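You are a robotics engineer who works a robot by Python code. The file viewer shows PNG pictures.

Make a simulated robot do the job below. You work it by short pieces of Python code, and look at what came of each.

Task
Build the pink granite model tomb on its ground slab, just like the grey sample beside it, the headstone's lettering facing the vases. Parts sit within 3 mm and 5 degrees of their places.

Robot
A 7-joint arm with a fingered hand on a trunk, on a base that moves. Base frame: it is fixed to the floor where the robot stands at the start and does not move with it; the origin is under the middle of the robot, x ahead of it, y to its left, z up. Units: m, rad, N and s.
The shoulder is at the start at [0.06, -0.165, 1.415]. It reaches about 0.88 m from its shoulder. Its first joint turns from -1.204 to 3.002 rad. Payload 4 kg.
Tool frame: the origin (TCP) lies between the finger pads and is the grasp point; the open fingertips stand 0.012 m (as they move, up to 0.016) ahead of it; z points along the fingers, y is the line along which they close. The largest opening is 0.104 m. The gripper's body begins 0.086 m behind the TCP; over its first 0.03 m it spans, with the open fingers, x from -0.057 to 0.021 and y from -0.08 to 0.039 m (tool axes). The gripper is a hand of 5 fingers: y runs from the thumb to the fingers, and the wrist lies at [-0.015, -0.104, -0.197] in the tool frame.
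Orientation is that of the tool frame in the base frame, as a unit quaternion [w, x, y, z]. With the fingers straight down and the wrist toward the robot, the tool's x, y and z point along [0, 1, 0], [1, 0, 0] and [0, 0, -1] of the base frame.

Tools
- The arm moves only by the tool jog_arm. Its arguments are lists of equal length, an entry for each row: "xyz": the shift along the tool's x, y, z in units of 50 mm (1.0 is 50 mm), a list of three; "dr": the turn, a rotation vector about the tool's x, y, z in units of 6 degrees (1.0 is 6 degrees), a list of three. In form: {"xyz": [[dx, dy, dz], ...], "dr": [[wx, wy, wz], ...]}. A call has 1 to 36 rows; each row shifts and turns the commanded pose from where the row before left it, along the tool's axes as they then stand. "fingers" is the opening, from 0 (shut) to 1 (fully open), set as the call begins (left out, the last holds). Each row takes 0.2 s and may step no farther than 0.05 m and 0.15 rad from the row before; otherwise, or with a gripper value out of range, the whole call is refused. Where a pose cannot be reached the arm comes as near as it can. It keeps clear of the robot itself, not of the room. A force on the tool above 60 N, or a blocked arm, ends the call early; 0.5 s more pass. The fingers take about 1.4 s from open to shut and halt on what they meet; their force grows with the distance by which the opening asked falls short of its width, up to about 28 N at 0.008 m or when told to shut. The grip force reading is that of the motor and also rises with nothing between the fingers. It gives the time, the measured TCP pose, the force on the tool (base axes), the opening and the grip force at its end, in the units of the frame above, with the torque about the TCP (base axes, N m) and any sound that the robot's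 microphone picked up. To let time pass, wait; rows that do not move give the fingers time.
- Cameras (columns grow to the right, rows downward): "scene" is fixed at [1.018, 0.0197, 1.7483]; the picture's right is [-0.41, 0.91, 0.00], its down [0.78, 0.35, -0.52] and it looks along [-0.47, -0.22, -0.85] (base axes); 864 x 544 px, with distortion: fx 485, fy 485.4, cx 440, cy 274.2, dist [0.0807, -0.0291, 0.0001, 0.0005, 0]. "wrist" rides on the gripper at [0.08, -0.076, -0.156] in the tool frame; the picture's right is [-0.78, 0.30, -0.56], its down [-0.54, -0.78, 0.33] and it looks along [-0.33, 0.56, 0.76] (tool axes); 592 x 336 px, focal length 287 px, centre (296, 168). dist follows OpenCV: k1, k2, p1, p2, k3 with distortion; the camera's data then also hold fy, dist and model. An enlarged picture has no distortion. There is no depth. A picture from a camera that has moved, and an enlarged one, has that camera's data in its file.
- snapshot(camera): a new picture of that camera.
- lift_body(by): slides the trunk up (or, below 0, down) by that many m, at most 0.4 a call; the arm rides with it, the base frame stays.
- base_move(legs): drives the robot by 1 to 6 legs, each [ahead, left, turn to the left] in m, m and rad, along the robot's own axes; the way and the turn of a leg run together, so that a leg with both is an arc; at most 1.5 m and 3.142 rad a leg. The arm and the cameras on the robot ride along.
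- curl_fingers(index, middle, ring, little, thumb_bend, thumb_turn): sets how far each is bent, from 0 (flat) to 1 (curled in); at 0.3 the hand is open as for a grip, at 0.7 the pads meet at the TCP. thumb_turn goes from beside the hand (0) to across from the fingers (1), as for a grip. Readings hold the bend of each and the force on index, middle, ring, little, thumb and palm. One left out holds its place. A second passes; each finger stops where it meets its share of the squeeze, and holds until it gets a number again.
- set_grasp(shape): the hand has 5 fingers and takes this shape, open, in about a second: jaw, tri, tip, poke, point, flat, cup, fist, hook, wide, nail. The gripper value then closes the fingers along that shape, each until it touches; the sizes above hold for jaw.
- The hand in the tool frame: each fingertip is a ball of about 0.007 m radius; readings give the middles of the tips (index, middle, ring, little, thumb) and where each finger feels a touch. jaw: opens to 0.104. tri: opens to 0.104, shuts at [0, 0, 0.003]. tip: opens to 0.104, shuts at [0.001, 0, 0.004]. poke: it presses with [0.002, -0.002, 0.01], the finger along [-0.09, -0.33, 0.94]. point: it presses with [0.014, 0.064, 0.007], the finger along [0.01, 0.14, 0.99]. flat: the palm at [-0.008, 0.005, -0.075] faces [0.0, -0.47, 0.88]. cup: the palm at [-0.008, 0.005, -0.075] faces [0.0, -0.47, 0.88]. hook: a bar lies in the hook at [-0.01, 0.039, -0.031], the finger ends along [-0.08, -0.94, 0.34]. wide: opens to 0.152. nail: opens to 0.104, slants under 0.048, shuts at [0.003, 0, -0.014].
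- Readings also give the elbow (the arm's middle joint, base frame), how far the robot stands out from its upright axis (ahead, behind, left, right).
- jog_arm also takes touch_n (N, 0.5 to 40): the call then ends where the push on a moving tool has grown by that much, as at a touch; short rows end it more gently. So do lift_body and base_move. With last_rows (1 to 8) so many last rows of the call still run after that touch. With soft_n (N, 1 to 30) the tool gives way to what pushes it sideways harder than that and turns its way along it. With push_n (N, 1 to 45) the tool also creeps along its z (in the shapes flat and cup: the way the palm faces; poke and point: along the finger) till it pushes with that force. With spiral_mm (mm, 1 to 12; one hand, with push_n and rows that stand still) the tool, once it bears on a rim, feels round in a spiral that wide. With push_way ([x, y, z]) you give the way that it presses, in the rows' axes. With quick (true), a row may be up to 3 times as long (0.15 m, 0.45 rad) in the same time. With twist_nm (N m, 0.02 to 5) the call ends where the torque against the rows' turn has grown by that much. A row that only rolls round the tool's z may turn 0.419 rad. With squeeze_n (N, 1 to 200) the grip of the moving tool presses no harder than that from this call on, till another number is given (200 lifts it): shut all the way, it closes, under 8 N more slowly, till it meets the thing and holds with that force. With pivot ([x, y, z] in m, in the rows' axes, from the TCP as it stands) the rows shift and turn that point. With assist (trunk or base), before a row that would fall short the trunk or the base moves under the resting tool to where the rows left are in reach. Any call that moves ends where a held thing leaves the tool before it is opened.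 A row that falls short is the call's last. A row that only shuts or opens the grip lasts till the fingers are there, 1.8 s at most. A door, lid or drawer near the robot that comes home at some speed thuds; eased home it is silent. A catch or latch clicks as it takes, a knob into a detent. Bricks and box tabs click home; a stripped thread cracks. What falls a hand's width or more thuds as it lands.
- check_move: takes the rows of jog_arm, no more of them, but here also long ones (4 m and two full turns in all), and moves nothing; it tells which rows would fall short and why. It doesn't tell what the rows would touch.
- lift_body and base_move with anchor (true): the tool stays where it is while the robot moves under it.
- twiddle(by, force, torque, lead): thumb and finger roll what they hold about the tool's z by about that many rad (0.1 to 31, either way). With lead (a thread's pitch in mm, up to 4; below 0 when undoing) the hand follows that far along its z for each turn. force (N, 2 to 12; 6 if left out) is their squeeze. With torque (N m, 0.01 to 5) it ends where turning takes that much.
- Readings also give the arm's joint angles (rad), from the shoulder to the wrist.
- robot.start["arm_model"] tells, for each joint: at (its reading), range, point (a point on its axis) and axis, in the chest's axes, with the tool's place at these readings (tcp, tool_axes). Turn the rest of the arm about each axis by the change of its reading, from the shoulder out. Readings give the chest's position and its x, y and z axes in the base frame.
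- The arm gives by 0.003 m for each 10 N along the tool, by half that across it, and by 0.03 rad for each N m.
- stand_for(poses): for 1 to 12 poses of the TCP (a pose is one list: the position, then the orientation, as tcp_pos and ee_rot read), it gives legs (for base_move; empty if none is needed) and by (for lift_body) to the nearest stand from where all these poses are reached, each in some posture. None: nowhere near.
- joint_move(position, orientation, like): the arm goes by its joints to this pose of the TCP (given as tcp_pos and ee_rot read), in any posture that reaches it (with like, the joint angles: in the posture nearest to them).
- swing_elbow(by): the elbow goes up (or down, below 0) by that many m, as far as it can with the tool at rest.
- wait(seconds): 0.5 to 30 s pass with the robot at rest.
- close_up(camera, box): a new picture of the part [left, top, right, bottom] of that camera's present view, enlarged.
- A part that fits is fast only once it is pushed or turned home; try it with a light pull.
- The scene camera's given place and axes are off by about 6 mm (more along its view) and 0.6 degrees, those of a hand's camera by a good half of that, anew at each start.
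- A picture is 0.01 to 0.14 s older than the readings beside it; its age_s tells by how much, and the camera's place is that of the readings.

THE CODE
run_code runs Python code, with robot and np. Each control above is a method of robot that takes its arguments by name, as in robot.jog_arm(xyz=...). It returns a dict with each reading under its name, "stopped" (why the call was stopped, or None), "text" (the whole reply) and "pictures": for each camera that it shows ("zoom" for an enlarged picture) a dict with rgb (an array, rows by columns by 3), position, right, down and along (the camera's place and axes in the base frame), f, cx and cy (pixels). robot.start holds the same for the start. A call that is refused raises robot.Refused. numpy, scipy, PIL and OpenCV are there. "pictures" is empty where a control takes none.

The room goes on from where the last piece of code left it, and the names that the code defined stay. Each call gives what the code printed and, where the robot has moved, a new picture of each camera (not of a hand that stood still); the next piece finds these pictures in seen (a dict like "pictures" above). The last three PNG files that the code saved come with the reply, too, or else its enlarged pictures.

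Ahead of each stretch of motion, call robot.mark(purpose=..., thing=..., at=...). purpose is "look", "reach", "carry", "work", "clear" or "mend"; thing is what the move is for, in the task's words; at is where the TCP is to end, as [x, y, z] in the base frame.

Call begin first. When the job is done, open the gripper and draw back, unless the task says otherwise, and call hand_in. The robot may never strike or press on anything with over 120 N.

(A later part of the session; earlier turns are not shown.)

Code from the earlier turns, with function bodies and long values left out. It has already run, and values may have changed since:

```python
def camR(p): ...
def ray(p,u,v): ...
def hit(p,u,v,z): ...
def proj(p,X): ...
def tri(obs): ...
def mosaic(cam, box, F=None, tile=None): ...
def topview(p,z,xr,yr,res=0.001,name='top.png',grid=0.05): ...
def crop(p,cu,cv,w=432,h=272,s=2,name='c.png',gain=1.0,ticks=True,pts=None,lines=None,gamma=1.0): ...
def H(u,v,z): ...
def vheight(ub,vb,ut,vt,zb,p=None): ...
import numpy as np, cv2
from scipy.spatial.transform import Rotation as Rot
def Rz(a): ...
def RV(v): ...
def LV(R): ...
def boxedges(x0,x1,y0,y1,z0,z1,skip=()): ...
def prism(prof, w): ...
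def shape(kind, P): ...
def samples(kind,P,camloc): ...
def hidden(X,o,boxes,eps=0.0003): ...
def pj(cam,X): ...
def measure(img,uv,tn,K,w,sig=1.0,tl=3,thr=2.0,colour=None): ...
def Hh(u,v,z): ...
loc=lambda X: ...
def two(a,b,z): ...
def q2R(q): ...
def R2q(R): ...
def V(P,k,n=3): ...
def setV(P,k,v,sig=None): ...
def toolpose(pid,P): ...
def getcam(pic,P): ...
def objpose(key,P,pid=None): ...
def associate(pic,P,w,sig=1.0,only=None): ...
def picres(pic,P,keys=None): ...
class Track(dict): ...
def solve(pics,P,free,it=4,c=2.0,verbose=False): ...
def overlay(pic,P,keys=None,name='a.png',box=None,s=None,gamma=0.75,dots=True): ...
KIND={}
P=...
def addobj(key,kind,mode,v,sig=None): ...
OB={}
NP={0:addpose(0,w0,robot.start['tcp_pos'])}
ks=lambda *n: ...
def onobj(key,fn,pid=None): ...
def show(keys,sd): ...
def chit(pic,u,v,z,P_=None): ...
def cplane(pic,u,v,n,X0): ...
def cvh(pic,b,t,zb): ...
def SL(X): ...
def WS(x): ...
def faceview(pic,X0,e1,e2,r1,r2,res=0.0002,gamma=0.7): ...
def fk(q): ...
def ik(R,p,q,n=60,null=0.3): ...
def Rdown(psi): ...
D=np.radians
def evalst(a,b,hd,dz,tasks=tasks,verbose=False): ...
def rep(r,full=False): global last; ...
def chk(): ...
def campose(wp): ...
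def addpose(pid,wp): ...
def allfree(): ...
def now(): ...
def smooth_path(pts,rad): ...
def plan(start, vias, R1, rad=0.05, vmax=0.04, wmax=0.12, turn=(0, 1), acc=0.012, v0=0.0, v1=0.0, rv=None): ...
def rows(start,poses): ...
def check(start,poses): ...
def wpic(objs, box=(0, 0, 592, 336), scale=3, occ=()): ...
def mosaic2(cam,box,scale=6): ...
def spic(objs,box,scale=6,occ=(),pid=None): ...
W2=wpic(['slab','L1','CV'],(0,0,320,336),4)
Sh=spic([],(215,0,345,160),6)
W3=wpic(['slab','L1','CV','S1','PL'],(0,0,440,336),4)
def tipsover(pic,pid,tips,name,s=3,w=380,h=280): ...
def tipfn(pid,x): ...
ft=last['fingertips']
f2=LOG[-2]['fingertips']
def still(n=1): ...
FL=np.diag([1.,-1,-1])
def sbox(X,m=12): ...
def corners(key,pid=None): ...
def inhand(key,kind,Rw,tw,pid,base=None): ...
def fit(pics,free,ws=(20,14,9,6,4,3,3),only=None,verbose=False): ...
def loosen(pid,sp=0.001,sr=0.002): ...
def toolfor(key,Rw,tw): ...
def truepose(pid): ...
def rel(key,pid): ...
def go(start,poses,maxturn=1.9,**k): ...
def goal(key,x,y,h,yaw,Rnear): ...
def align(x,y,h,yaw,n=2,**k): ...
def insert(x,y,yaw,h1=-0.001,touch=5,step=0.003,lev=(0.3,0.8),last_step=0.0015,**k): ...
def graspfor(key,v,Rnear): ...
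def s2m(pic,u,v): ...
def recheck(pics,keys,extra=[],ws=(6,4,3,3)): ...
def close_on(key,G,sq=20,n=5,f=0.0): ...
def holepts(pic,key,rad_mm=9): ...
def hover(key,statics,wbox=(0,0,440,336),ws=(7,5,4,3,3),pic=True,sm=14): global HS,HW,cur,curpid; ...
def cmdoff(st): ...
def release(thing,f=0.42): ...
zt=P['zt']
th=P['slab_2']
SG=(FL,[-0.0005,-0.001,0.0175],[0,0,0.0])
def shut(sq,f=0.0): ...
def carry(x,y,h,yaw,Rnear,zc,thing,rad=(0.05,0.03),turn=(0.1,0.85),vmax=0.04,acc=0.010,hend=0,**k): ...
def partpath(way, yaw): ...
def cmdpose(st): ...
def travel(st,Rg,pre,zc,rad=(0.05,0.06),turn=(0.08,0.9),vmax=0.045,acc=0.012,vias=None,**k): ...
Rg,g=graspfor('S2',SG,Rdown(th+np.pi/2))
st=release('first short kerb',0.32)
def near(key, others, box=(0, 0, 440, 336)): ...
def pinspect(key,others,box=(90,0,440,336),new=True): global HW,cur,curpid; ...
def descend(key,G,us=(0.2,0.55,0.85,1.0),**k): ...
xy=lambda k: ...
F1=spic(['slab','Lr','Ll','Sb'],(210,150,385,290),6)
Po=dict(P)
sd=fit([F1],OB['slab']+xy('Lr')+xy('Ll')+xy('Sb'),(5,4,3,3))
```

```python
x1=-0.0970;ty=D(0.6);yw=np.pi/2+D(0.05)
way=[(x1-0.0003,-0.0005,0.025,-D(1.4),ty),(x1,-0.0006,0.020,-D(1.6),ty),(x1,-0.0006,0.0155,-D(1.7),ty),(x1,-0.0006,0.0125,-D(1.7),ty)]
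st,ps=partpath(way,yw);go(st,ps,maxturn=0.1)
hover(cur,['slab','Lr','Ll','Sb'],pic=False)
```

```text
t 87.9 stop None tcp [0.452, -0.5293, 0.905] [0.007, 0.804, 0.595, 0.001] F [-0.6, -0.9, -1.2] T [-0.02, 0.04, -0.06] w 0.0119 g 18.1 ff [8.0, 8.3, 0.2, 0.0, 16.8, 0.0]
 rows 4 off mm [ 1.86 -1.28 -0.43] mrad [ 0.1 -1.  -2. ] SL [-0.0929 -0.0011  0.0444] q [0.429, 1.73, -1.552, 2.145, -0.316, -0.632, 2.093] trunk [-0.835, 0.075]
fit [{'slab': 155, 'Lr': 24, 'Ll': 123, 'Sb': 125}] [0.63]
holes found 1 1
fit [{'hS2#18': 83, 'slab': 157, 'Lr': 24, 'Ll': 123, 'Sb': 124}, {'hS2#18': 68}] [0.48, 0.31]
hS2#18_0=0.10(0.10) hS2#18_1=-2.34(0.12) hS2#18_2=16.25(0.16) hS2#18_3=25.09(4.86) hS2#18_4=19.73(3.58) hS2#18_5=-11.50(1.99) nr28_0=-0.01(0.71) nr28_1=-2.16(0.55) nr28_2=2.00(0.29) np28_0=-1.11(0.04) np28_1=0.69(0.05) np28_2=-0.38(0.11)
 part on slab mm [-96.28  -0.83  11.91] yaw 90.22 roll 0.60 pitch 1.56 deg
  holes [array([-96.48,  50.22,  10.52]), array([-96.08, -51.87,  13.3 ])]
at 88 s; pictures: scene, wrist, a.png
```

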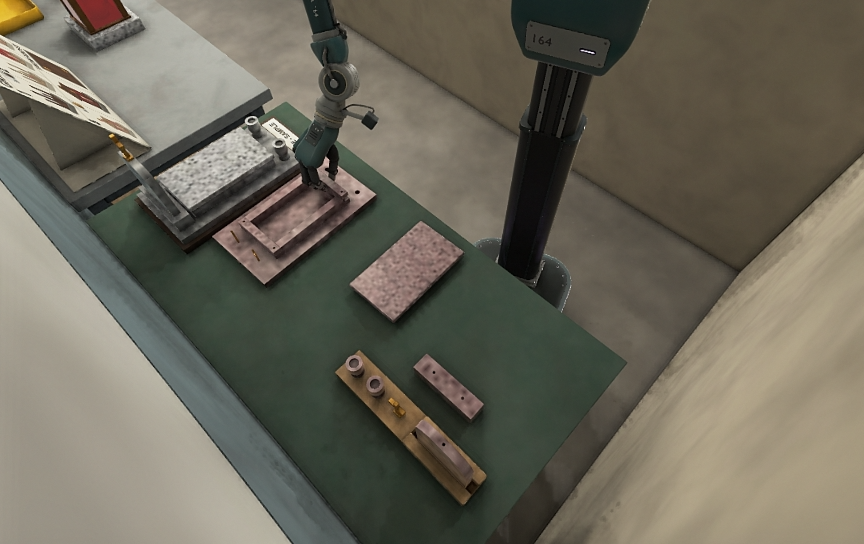

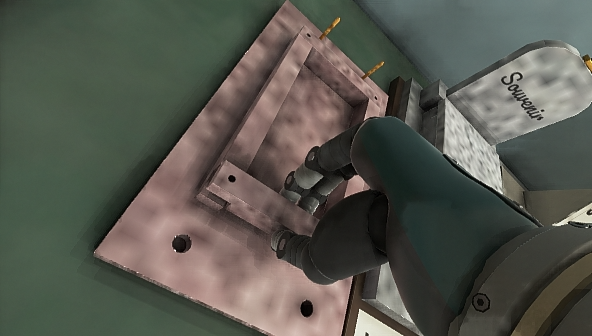

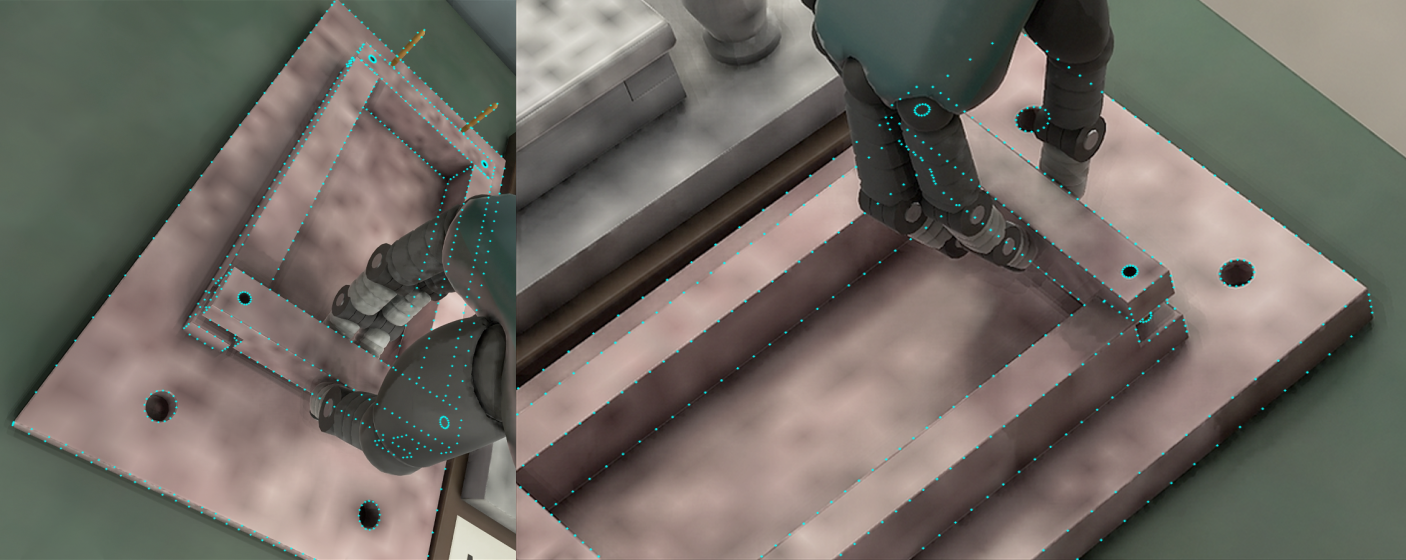

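```python
st,ps=partpath([(-0.0968,0.0008,0.0117,-D(1.56),D(0.6))],np.pi/2+D(0.0));go(st,ps,maxturn=0.1)
hover(cur,['slab','Lr','Ll','Sb'],pic=False)
```

```text
t 88.4 stop None tcp [0.4521, -0.5268, 0.9044] [0.007, 0.804, 0.595, 0.001] F [0.0, -0.7, -1.4] T [-0.01, -0.03, 0.01] w 0.0119 g 17.4 ff [8.2, 8.5, 0.1, 0.0, 16.7, 0.0]
 rows 1 off mm [0.34 0.55 0.98] mrad [0.2 0.1 1.9] SL [-0.0945  0.0015  0.0448] q [0.429, 1.728, -1.552, 2.15, -0.312, -0.637, 2.091] trunk [-0.835, 0.075]
fit [{'slab': 161, 'Lr': 28, 'Ll': 121, 'Sb': 124}] [0.65]
holes found 1 1
fit [{'hS2#19': 80, 'slab': 160, 'Lr': 28, 'Ll': 122, 'Sb': 123}, {'hS2#19': 71}] [0.56, 0.61]
hS2#19_0=-0.04(0.10) hS2#19_1=-2.29(0.12) hS2#19_2=16.31(0.16) hS2#19_3=25.25(4.99) hS2#19_4=22.19(3.65) hS2#19_5=-12.22(1.97) nr29_0=0.78(0.73) nr29_1=-0.67(0.56) nr29_2=1.72(0.29) np29_0=-0.41(0.04) np29_1=-0.55(0.05) np29_2=-0.64(0.12)
 part on slab mm [-96.81   0.66  11.98] yaw 90.17 roll 0.59 pitch 1.64 deg
  holes [array([-96.97,  51.7 ,  10.52]), array([-96.65, -50.39,  13.44])]
at 88 s; pictures: scene, wrist, a.png
```

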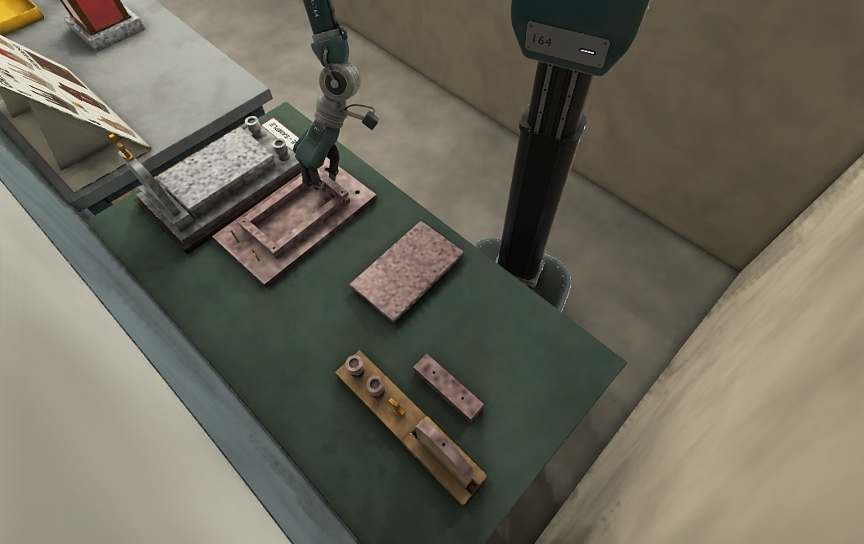

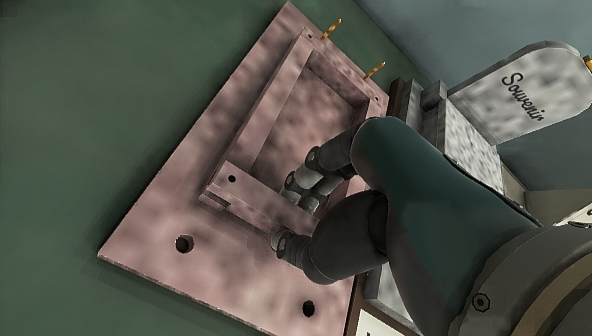

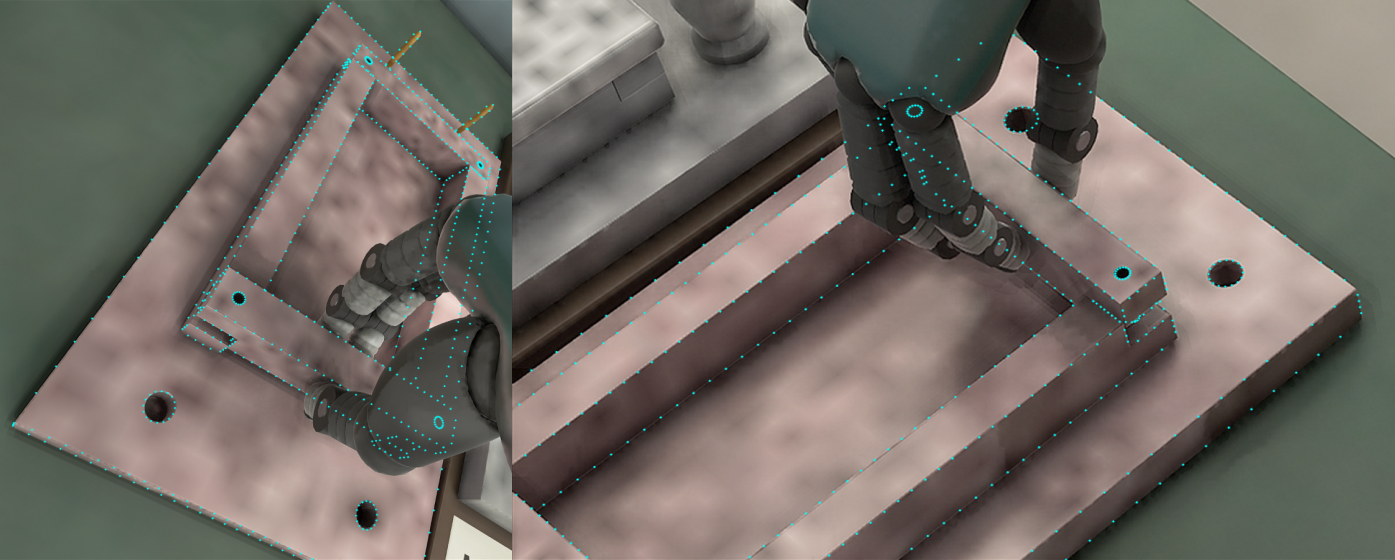

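```python
ty=D(0.6)
way=[(-0.0968,0.0007,0.0107,-D(1.6),ty),(-0.0967,0.0005,0.0094,-D(1.5),ty),(-0.0965,0.0001,0.0076,-D(1.2),ty),(-0.0964,0.0,0.0053,-D(0.8),ty*.7),(-0.0964,0.0,0.003,-D(0.4),ty*.4),(-0.0964,0.0,0.001,0,ty*.2),(-0.0964,0.0,-0.0008,0,0)]
st,ps=partpath(way,np.pi/2+D(0.1));go(st,ps,maxturn=0.1,touch_n=5)
hover(cur,['slab','Lr','Ll','Sb'],pic=False)
```

```text
t 90.2 stop None tcp [0.4514, -0.5279, 0.8943] [0.003, 0.804, 0.595, 0.017] F [1.0, -1.9, 1.5] T [-0.01, -0.02, 0.0] w 0.012 g 18.0 ff [8.6, 9.2, 0.0, 0.0, 16.7, 0.0]
 rows 7 off mm [0.28 1.1  1.1 ] mrad [ 4.3 -2.8 -1.2] SL [-0.0946  0.0008  0.0325] q [0.433, 1.702, -1.588, 2.107, -0.417, -0.618, 2.201] trunk [-0.835, 0.075]
fit [{'slab': 148, 'Lr': 29, 'Ll': 123, 'Sb': 120}] [0.62]
holes found 1 1
fit [{'hS2#20': 81, 'slab': 148, 'Lr': 29, 'Ll': 128, 'Sb': 123}, {'hS2#20': 60}] [0.54, 0.24]
hS2#20_0=-0.28(0.10) hS2#20_1=-2.25(0.13) hS2#20_2=16.07(0.16) hS2#20_3=28.81(5.54) hS2#20_4=28.84(3.43) hS2#20_5=-8.25(1.94) nr30_0=-1.98(0.71) nr30_1=-2.26(0.54) nr30_2=0.57(0.29) np30_0=-0.26(0.04) np30_1=-0.66(0.05) np30_2=-0.30(0.11)
 part on slab mm [-96.42   0.24   0.23] yaw 90.29 roll -0.03 pitch 0.17 deg
  holes [array([-96.67,  51.31,   0.07]), array([-96.16, -50.82,   0.38])]
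at 90 s; pictures: scene, wrist, a.png
```

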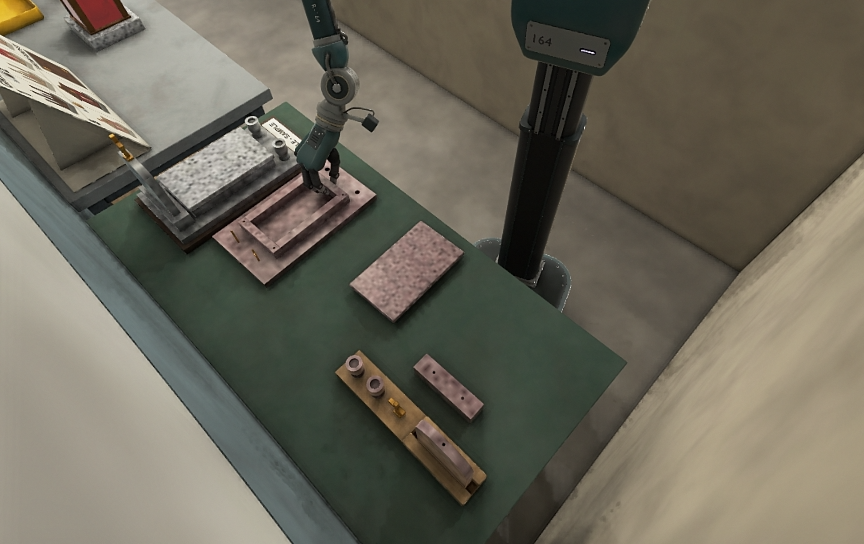

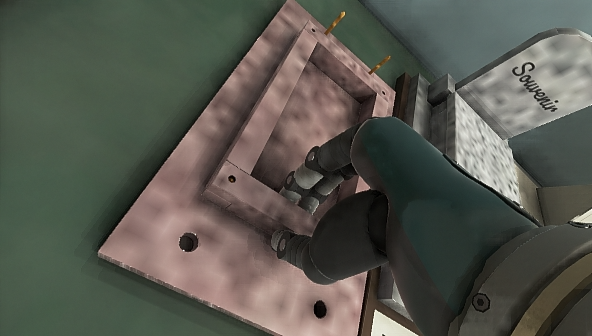

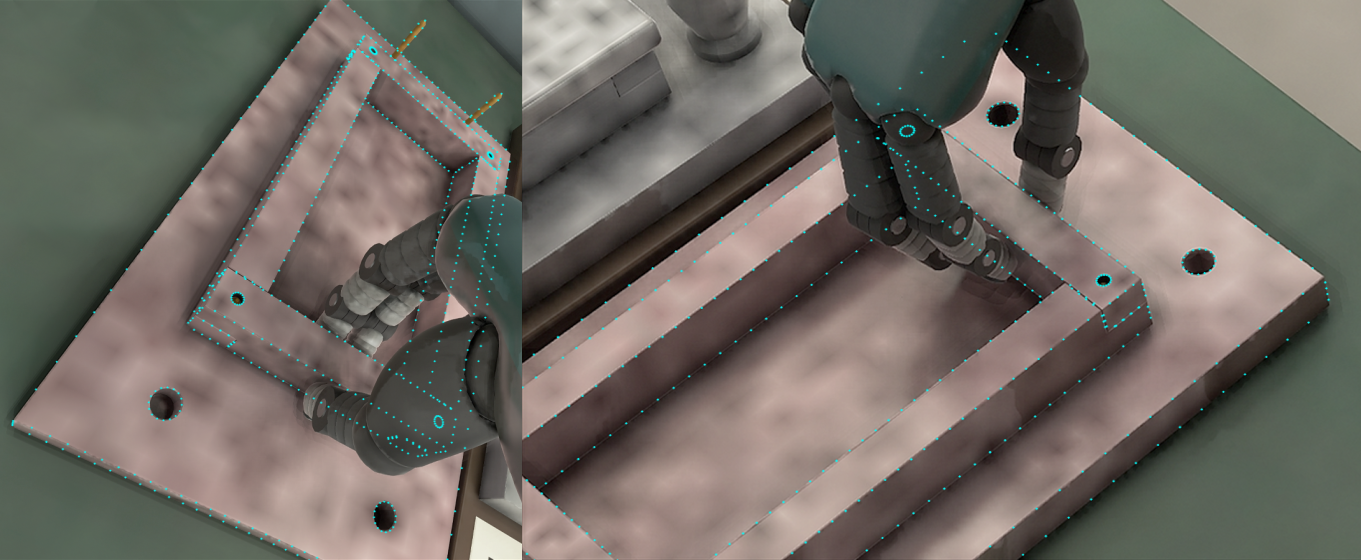

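```python
OB['Sf']=addobj('Sf','short',('on','slab'),[-0.0964,0.0002,0,0,0,np.pi/2])
FW=FL@Rz(np.pi/2)
PG=(FW,[0.0,0.0,0.010],[0,0,0])
Rg,g=graspfor('PL',PG,Rdown(th+np.pi/2));print(SL(g),np.degrees(np.arctan2(Rg[1,1],Rg[0,1])-th))
# reach of the whole stretch, nothing moves
st=truepose(curpid);Rp=Rdown(th+np.pi/2)
check(st,[(st[0],st[1]+[0,0,0.07]),(Rg,g+[0,0,0.09]),(Rg,g),(Rg,g+[0,0,0.08]),(Rp,WS([P['px'],0,0.10])),(Rp,WS([P['px'],0,0.024]))])
st=release('second short kerb',0.32)
robot.mark(purpose='reach',thing='plinth',at=g.tolist())
travel(st,Rg,g+[0,0,0.05],zt+0.105,rad=(0.05,0.04),turn=(0.1,0.85))
r=rep(robot.set_grasp(shape='wide'));print(r['fingertips'],r['bend'])
```

```text
[0.0708 0.5155 0.01  ] 89.3239399374386
6 rows: every row is in reach
fingertips at the last pose, as now bent (base frame): [[0.662, -0.585, 0.878], [0.677, -0.59, 0.878], [0.689, -0.61, 0.947], [0.7, -0.614, 0.953], [0.661, -0.613, 0.88]]
t 91.9 stop None tcp [0.4518, -0.5289, 0.8912] [0.002, 0.804, 0.595, 0.018] F [0.8, 0.1, -0.4] T [0.01, 0.03, 0.0] w 0.0322 g 0.0 ff [0.1, 0.0, 0.0, 0.0, 0.0, 0.1]
 commanded - true mm [-0.01  0.94 -1.07] mrad [-0.8  6.9 -3.9]
t 97.3 stop None tcp [0.7646, -0.0882, 0.922] [-0.001, 0.16, 0.987, -0.001] F [-0.6, -0.1, -0.1] T [0.02, -0.02, -0.03] w 0.0326 g 0.1 ff [0.0, 0.0, 0.0, 0.0, 0.0, 0.0]
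 rows 21 off mm [ 0.78 -0.76  1.43] mrad [ 2.   2.5 -0.9] SL [0.0718 0.515  0.0614] q [0.956, 0.389, -1.173, 1.218, 1.368, -0.948, -0.649] trunk [-0.83, 0.08]
 elbow [-0.0936  0.1439  0.2972]
t 98.2 stop None tcp [0.765, -0.088, 0.9216] [-0.001, 0.16, 0.987, -0.001] F [-0.3, 0.2, -0.6] T [0.02, -0.01, -0.01] w 0.1486 g 0.1 ff [0.0, 0.1, 0.0, 0.1, 0.0, 0.0]
[[0.005, 0.0808, -0.0133], [-0.0104, 0.0809, -0.0123], [-0.0278, 0.0758, -0.0118], [-0.0461, 0.0699, -0.03], [-0.0016, -0.0825, -0.0131]] [0.15, 0.17, 0.19, 0.13, 0.0, 1.0]
at 98 s; pictures: scene, wrist
```

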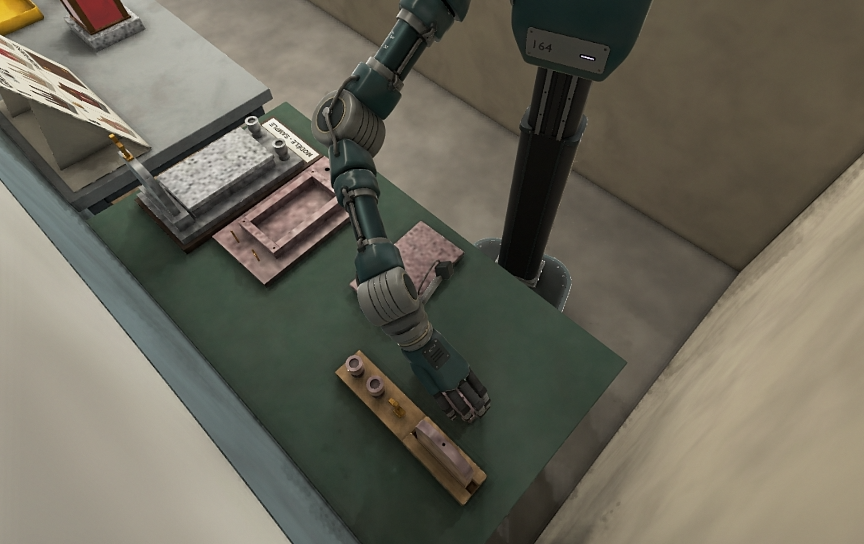

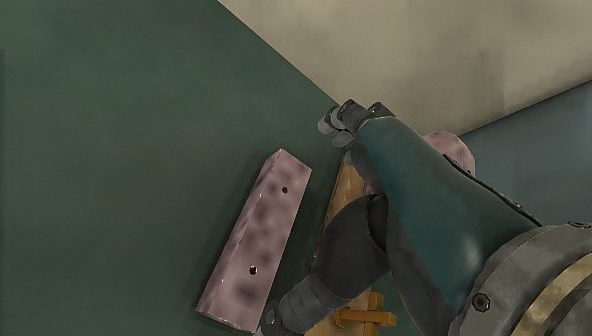

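```python
pinspect('PL',[],box=(150,60,450,336));W8=HW
S8=spic(['PL'],(385,320,510,440),6,pid=curpid)
tipsover(W8,curpid,last['fingertips'],'a.png',0.9,900,1150);tipsover(S8,curpid,last['fingertips'],'b.png',1.6,700,600)
```

```text
fit [{'PL': 155}] [0.2]
part in tool [-0.15  0.18 60.99] np [-1.17  0.28 -0.1 ]
at 98 s; pictures: a.png, b.png
```

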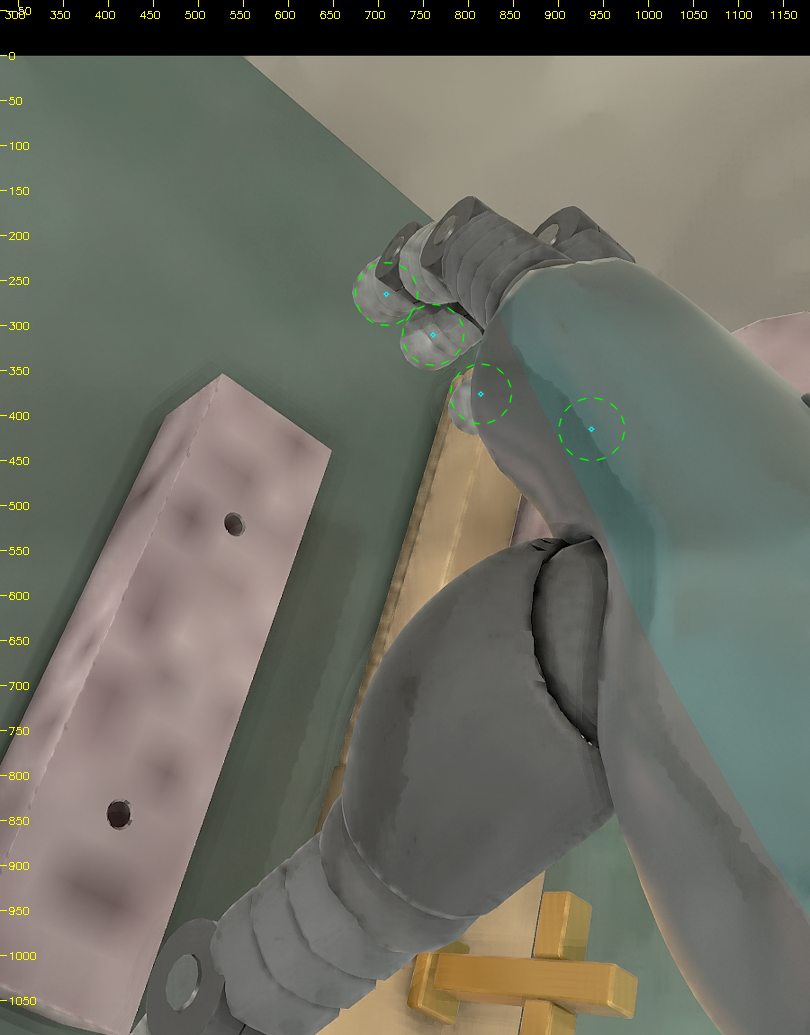

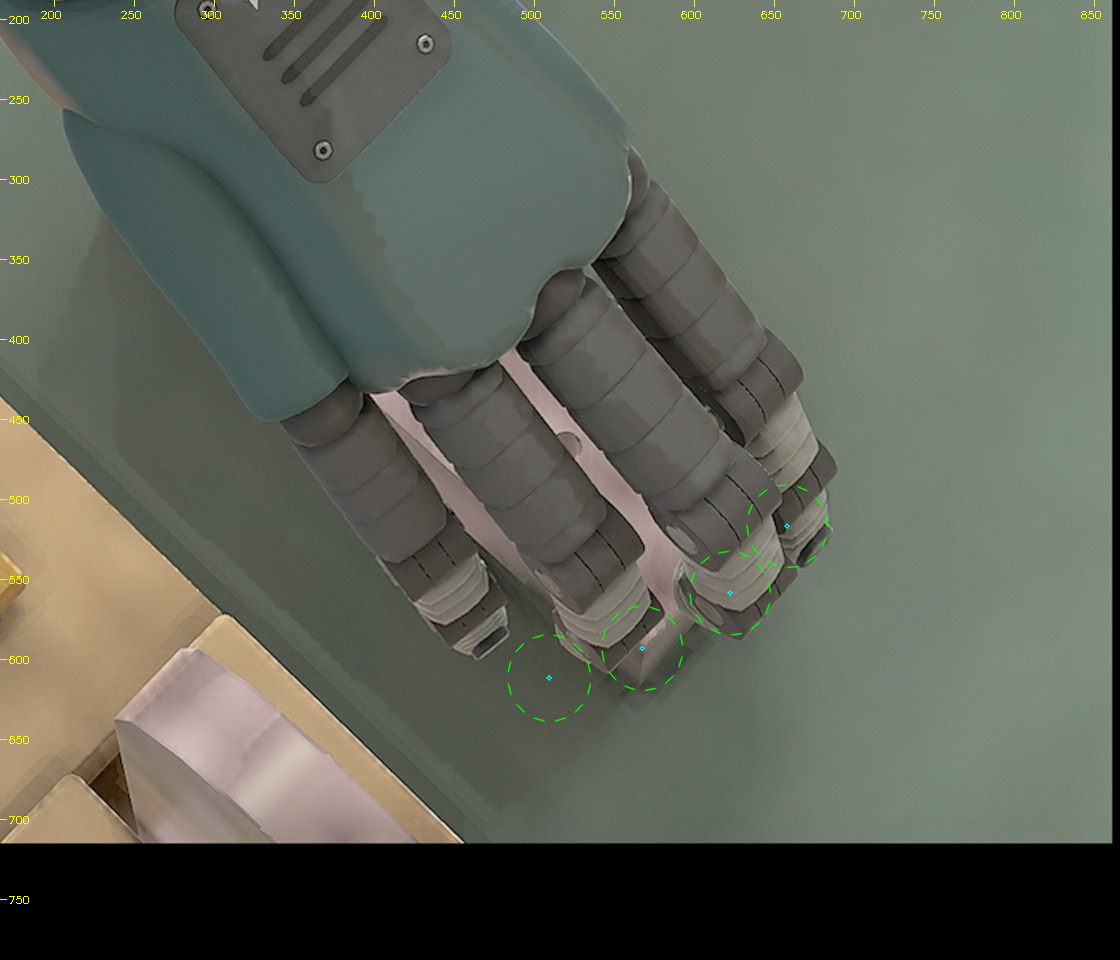

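```python
R,t=truepose(curpid)
def intool(pic,u,v,x): return (R.T@(cplane(pic,u,v,R[:,0],t+R[:,0]*x)-t)*1000).round(1)
for x in(0.012,0.014): print('index DIP',intool(W8,722,221,x),'PIP',intool(W8,778,196,x+0.001))
for x in(0.006,0.008,0.010): print('thumb IP',intool(W8,483,1029,x))
```

```text
index DIP [ 12.   78.6 -26.4] PIP [ 13.   70.8 -45.5]
index DIP [ 14.   74.  -30.3] PIP [ 15.   66.4 -48.9]
thumb IP [  6.  -64.5 -26. ]
thumb IP [  8.  -65.  -29.6]
thumb IP [ 10.  -65.5 -33.3]
at 98 s; pictures: none, as the robot has not moved
```

```python
def ctri(obs):
    A=np.zeros((3,3));b=np.zeros(3)
    for pic,u,v in obs:
        Rc,o,f,cx,cy=getcam(pic,P);d=Rc@[(u-cx)/f,(v-cy)/f,1];d/=np.linalg.norm(d);M=np.eye(3)-np.outer(d,d);A+=M;b+=M@o
    X=np.linalg.solve(A,b);return X,[np.round(pj(getcam(pic,P),X)[0]-[u,v],1) for pic,u,v in obs]
R2,t2=truepose(2);c=pj(getcam(W2,P),t2+R2@[0.008,-0.05,-0.015])[0];crop(W2,c[0],c[1],400,330,2,'a.png',gamma=0.55)
W8b=mosaic2('wrist',(225,230,340,336),6);W8b.update(cam='wrist',pid=curpid,objs=[]);h,w=W8b['rgb'].shape[:2];crop(W8b,w/2,h/2,w,h,1.2,'b.png',gamma=0.55)
crop(Sh,480,570,240,240,3.5,'c.png',gamma=0.55);
```

```text
at 98 s; pictures: a.png, b.png, c.png
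```

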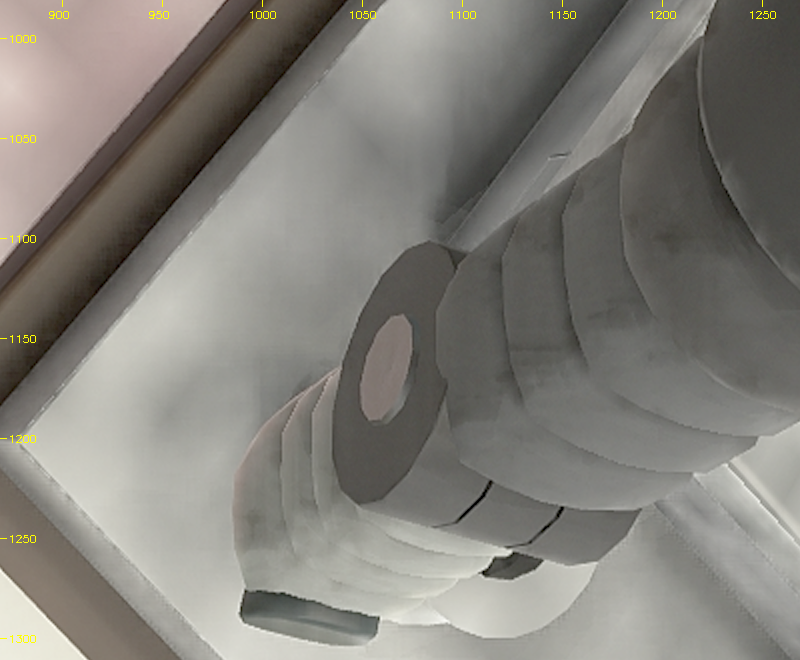

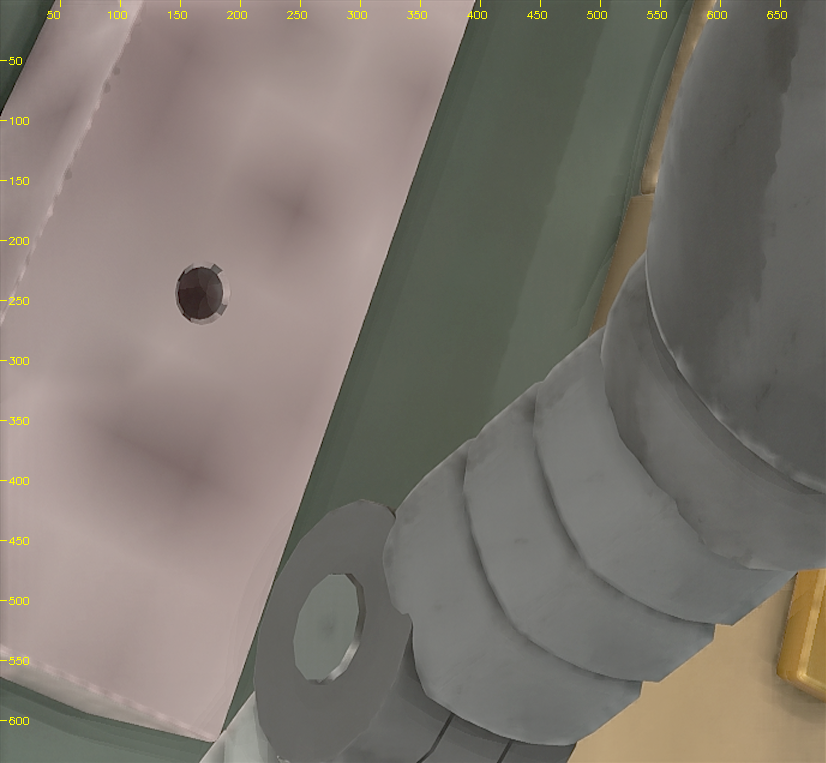

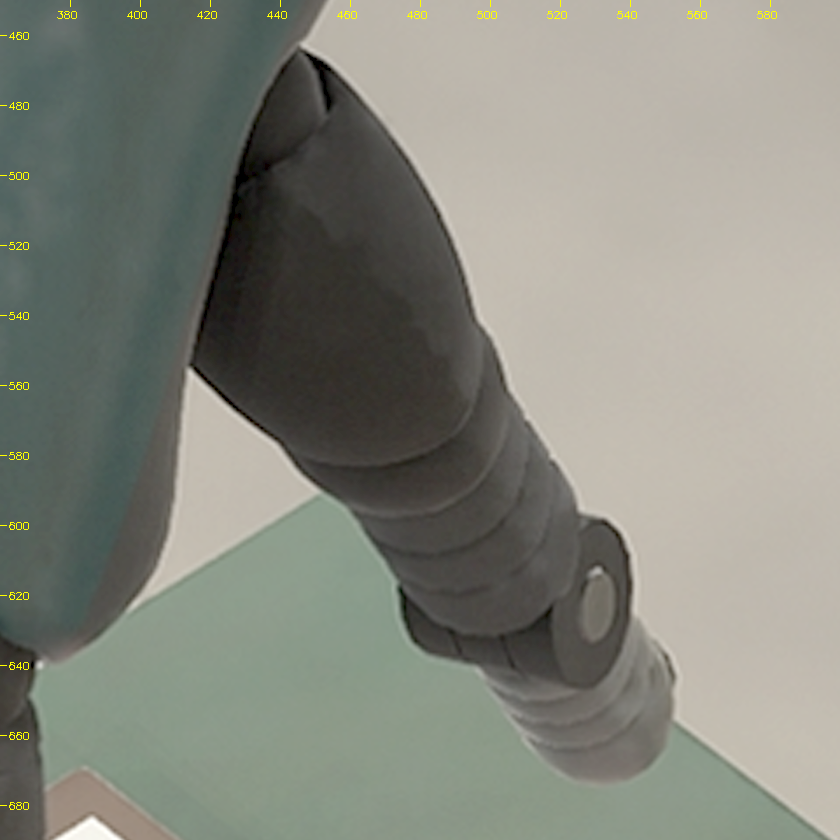

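```python
X,e=ctri([(W2,1062,1164.5),(Sh,530.5,623)]);q=R2.T@(X-t2);print('jaw open IP disc',q*1000,e,'tip',f2[4])
xd=q[0]
R,t=truepose(3);print('47 mm',intool(W3,1105,1069,xd),ft[4])
R,t=truepose(curpid);print('wide',intool(W8b,272,523,xd),intool(W8b,272,523,xd-0.0015),last['fingertips'][4])
```

```text
jaw open IP disc [  9.9641 -53.2811 -19.1905] [array([1.7, 0.1]), array([0.6, 0.3])] tip [-0.0003, -0.0595, 0.0015]
47 mm [ 10.  -40.3 -21.3] [-0.0002, -0.0307, 0.0032]
wide [ 10.  -65.4 -32.8] [  8.5 -65.1 -30.1] [-0.0016, -0.0825, -0.0131]
at 98 s; pictures: none, as the robot has not moved
```

```python
st=truepose(curpid)
PG=(FL,[0.0,-0.001,0.0283],[0,0,0])
Rg,g=graspfor('PL',PG,Rdown(th));print(SL(g))
robot.mark(purpose='reach',thing='plinth',at=g.tolist())
r=rep(robot.set_grasp(shape='tri'))
sc=cmdpose(st);rv=LV(Rg@sc[0].T);n=14
ua=np.clip(np.arange(1,n+1)/12.,0,1);ua=0.6*ua+0.4*ua*ua*(3-2*ua)
hz=np.r_[np.linspace(sc[1][2]-zt,0.050,12)[1:],0.043,0.035,g[2]-zt]
ps=[(RV(rv*u)@sc[0],np.r_[sc[1][:2]+(g-sc[1])[:2]*u,zt+h]) for u,h in zip(ua,hz)]
print(max(np.linalg.norm(d) for d in rows(sc,ps)['dr'])*D(6))
ps=ps if max(np.linalg.norm(d) for d in rows(sc,ps)['dr'])*D(6)<0.149 else None
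if ps is None:
    n=15;ua=np.clip(np.arange(1,n+1)/13.,0,1);ua=0.6*ua+0.4*ua*ua*(3-2*ua);hz=np.r_[np.linspace(sc[1][2]-zt,0.050,13)[1:],0.043,0.035,g[2]-zt]
    ps=[(RV(rv*u)@sc[0],np.r_[sc[1][:2]+(g-sc[1])[:2]*u,zt+h]) for u,h in zip(ua,hz)]
r=go(sc,ps,fingers=0.50);print(r['fingertips'])
pinspect('PL',[],box=(120,40,440,336))
```

```text
[0.0718 0.5155 0.0283]
t 99.1 stop None tcp [0.765, -0.0881, 0.9217] [-0.001, 0.161, 0.987, -0.001] F [0.7, -0.3, -1.1] T [0.0, 0.02, 0.01] w 0.0972 g 0.0 ff [0.0, 0.0, 0.0, 0.1, 0.1, 0.0]
 commanded - true mm [ 0.41  0.09 -0.41] mrad [-1.8 -3.9  0.5]
0.156348084651953
t 102.5 stop None tcp [0.7646, -0.0887, 0.8881] [-0.001, 0.81, 0.586, 0.002] F [-0.3, 0.8, -0.9] T [0.03, 0.0, 0.01] w 0.0515 g 0.1 ff [0.0, 0.0, 0.0, 0.0, 0.0, 0.0]
 rows 15 off mm [-1.05  0.56  0.87] mrad [ 5.8 -3.3  4. ] SL [0.0706 0.5157 0.0292] q [0.728, 0.18, -1.08, 1.365, 0.087, -1.419, 1.304] trunk [-0.83, 0.08]
[[0.0088, 0.0333, 0.0041], [-0.0087, 0.0329, 0.004], [-0.0249, -0.0066, -0.0564], [-0.0357, -0.0083, -0.0615], [-0.0002, -0.0339, 0.0028]]
fit [{'PL': 89}] [0.2]
part in tool [-0.27  0.37 28.41] np [-0.23 -0.04 -0.75]
at 102 s; pictures: scene, wrist, a.png
```

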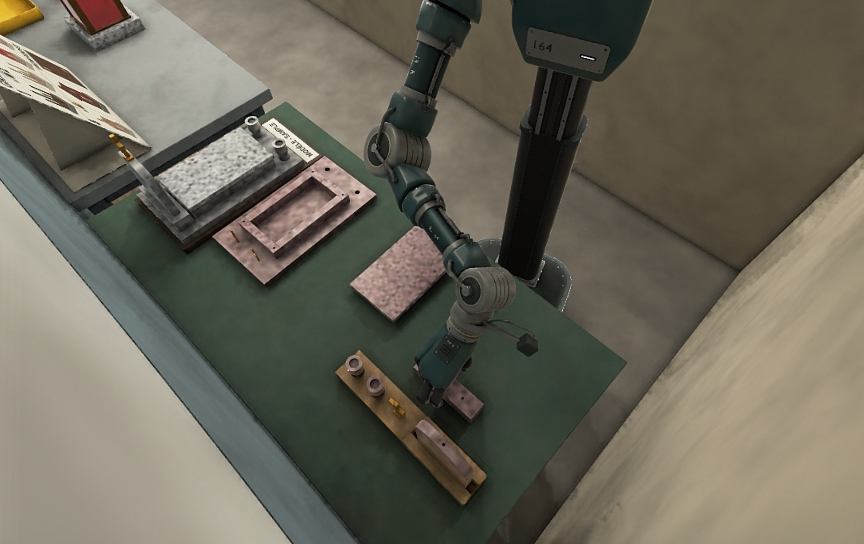

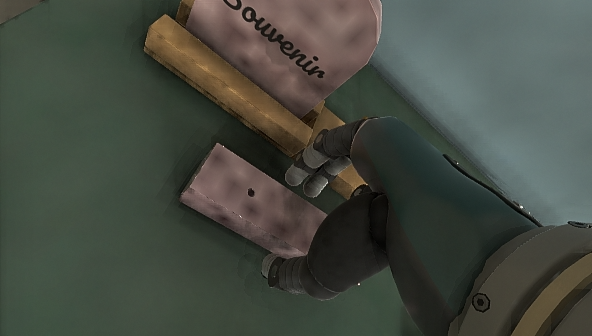

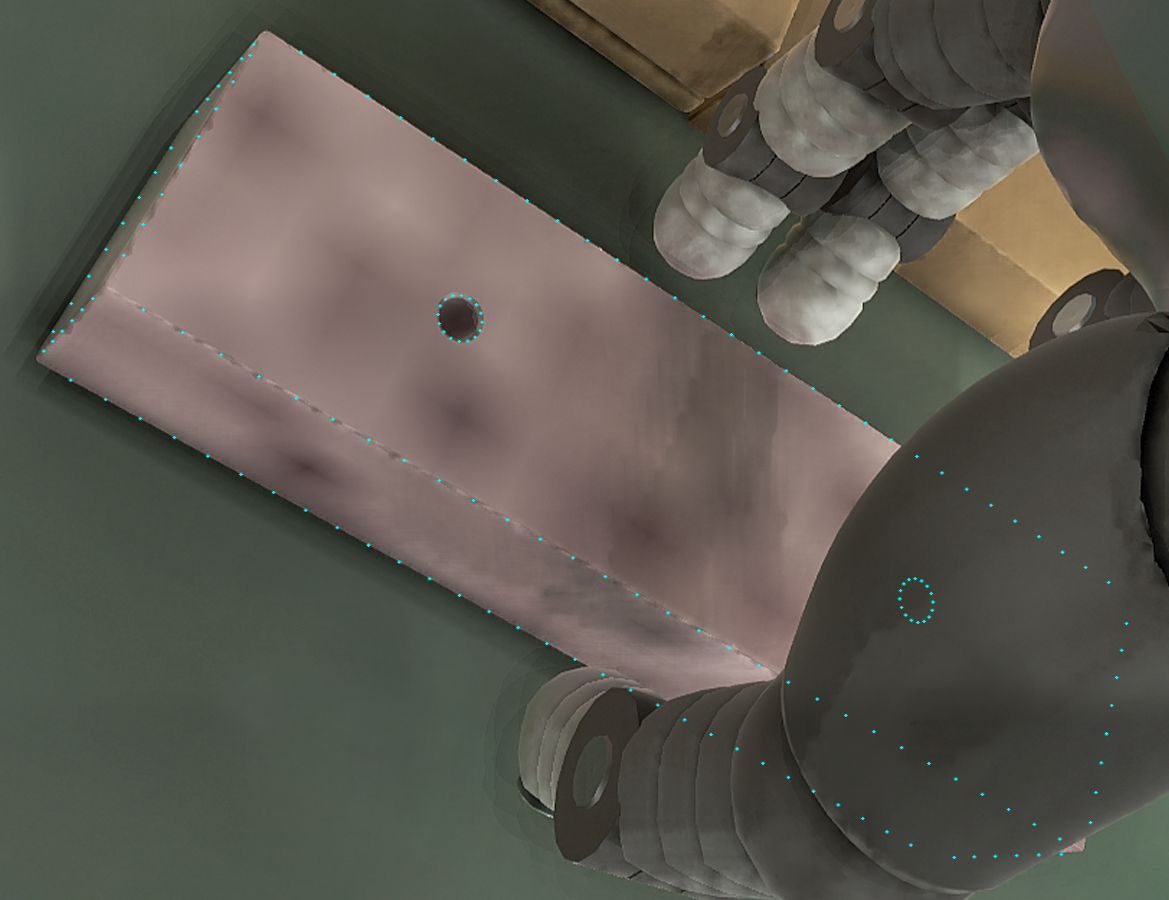

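```python
PG=(FL,[0.0,0.0,0.0268],[0,0,0])
st=truepose(curpid);Rg,g=graspfor('PL',PG,st[0]);go(st,[(st[0],g)],fingers=0.42,maxturn=0.1)
shut(25)
addobj('hPL','plinth',('hand',FL),PG[1]+PG[2])
hover('hPL',[],wbox=(120,40,440,336),pic=False)
```

```text
t 103.2 stop None tcp [0.7662, -0.0892, 0.8868] [-0.002, 0.81, 0.587, 0.003] F [0.1, -0.3, 0.3] T [-0.03, 0.01, 0.01] w 0.0446 g 0.0 ff [0.1, 0.0, 0.1, 0.0, 0.1, 0.0]
 rows 1 off mm [ 1.02 -0.12  0.95] mrad [ 0.2 -1.1  2.2] SL [0.0718 0.5157 0.0277] q [0.728, 0.178, -1.08, 1.36, 0.086, -1.412, 1.304] trunk [-0.83, 0.08]
t 103.9 stop None tcp [0.7672, -0.0887, 0.888] [0.0, 0.81, 0.587, 0.003] F [1.1, -0.3, 0.0] T [0.02, 0.02, 0.0] w 0.0382 g 22.9 ff [0.0, 1.0, 0.0, 0.0, 0.0, 0.0]
[None, [-0.0087, 0.0181, 0.0036], None, None, None] [[0.0086, 0.0251, 0.0034], [-0.008, 0.025, 0.0035], [-0.025, -0.0072, -0.0549], [-0.0359, -0.0079, -0.0617], [-0.0004, -0.0269, 0.0024]]
holes found 1 1
fit [{'hPL#21': 90}, {'hPL#21': 68}] [0.4, 0.41]
hPL#21_0=0.02(0.13) hPL#21_1=0.25(0.14) hPL#21_2=26.90(0.26) hPL#21_3=1.62(3.51) hPL#21_4=5.95(3.33) hPL#21_5=-1.07(1.55) nr33_0=-0.43(1.95) nr33_1=0.01(1.97) nr33_2=-0.89(1.76) np33_0=-0.50(0.27) np33_1=0.28(0.14) np33_2=-0.10(0.71)
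 part on slab mm [ 72.07 515.67 -15.03] yaw 89.51 roll -0.02 pitch -0.03 deg
  holes [array([ 72.37, 550.7 , -15.01]), array([ 71.77, 480.63, -15.05])]
at 104 s; pictures: scene, wrist, a.png
```

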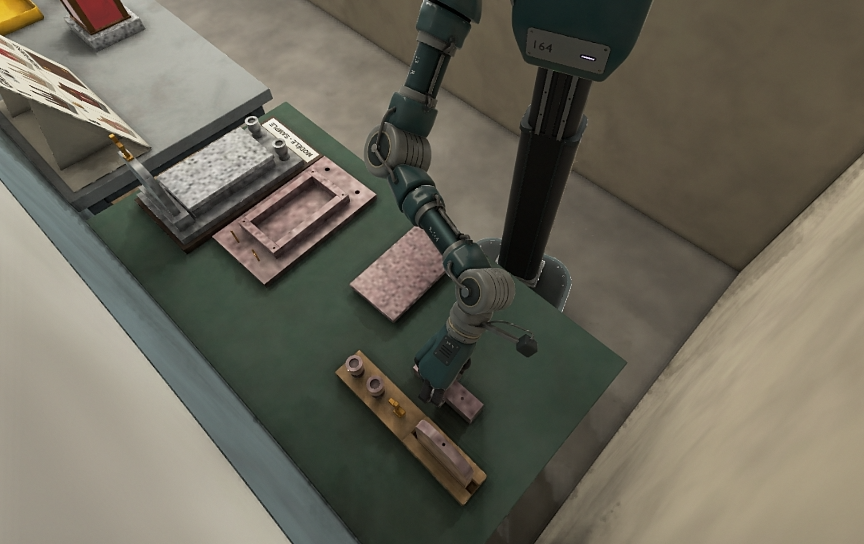

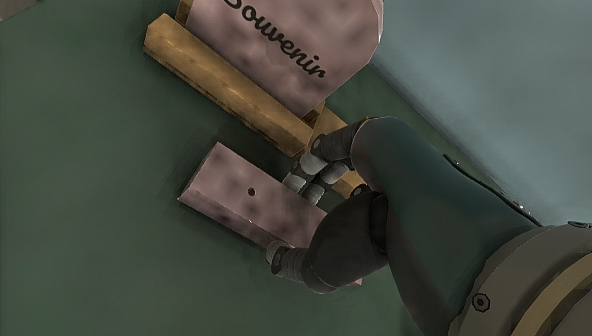

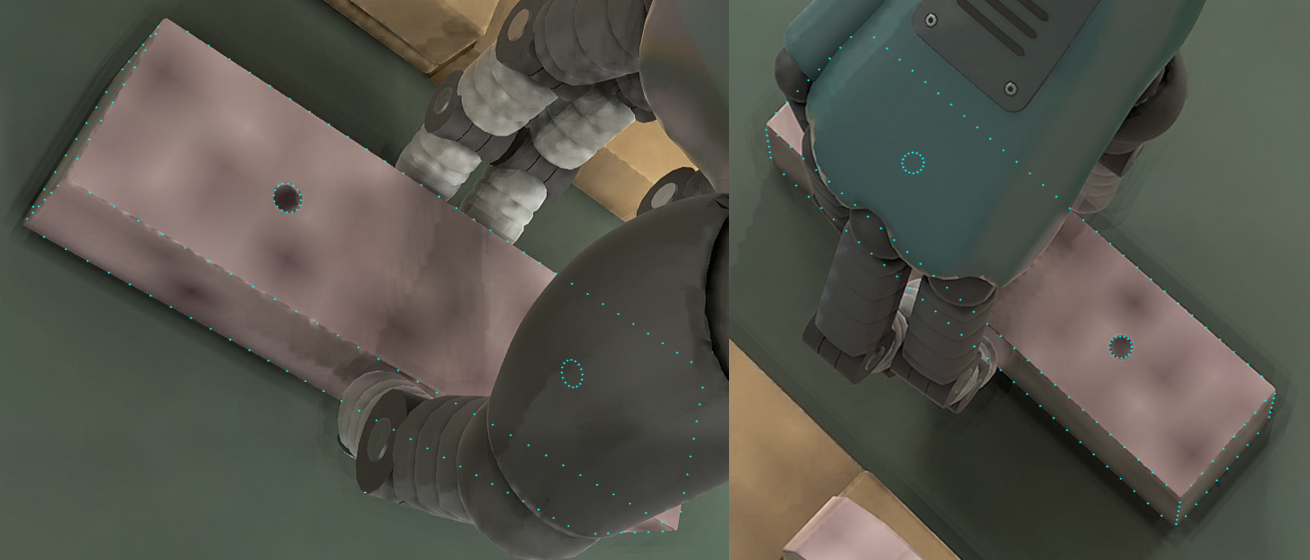

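```python
def shut(sq,f=0.0):
    r=rep(robot.jog_arm(**still(1),fingers=f,squeeze_n=sq))
    for _ in range(2):
        if r['finger forces'][4]<0.7*min(sq,26): r=rep(robot.jog_arm(**still(2)))
    print(r.get('touch'),r['fingertips']);return r
r=rep(robot.jog_arm(**still(3)));print(r.get('touch'),r['fingertips'])
hover(cur,[],wbox=(120,40,440,336),pic=False)
```

```text
t 104.8 stop None tcp [0.7667, -0.0884, 0.8878] [-0.001, 0.809, 0.587, 0.003] F [0.5, 0.2, 0.2] T [0.01, 0.03, 0.0] w 0.0297 g 25.3 ff [10.4, 12.5, 0.1, 0.1, 22.6, 0.0]
[[0.0077, 0.019, 0.004], [-0.0089, 0.019, 0.0047], None, None, [-0.0007, -0.0171, 0.0031]] [[0.0075, 0.0231, 0.0046], [-0.0092, 0.0227, 0.0034], [-0.025, -0.0073, -0.0622], [-0.0364, -0.0069, -0.0686], [-0.0001, -0.0215, 0.002]]
holes found 1 1
fit [{'hPL#22': 86}, {'hPL#22': 69}] [0.31, 0.46]
hPL#22_0=-0.04(0.13) hPL#22_1=0.72(0.14) hPL#22_2=26.66(0.26) hPL#22_3=-1.62(3.77) hPL#22_4=4.25(3.20) hPL#22_5=-1.29(1.54) nr34_0=-0.38(1.95) nr34_1=0.01(1.99) nr34_2=-0.89(1.73) np34_0=-0.29(0.27) np34_1=0.20(0.14) np34_2=-0.09(0.71)
 part on slab mm [ 72.23 515.7  -14.91] yaw 89.54 roll -0.19 pitch -0.14 deg
  holes [array([ 72.51, 550.74, -14.83]), array([ 71.95, 480.67, -14.99])]
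at 105 s; pictures: scene, wrist, a.png
```

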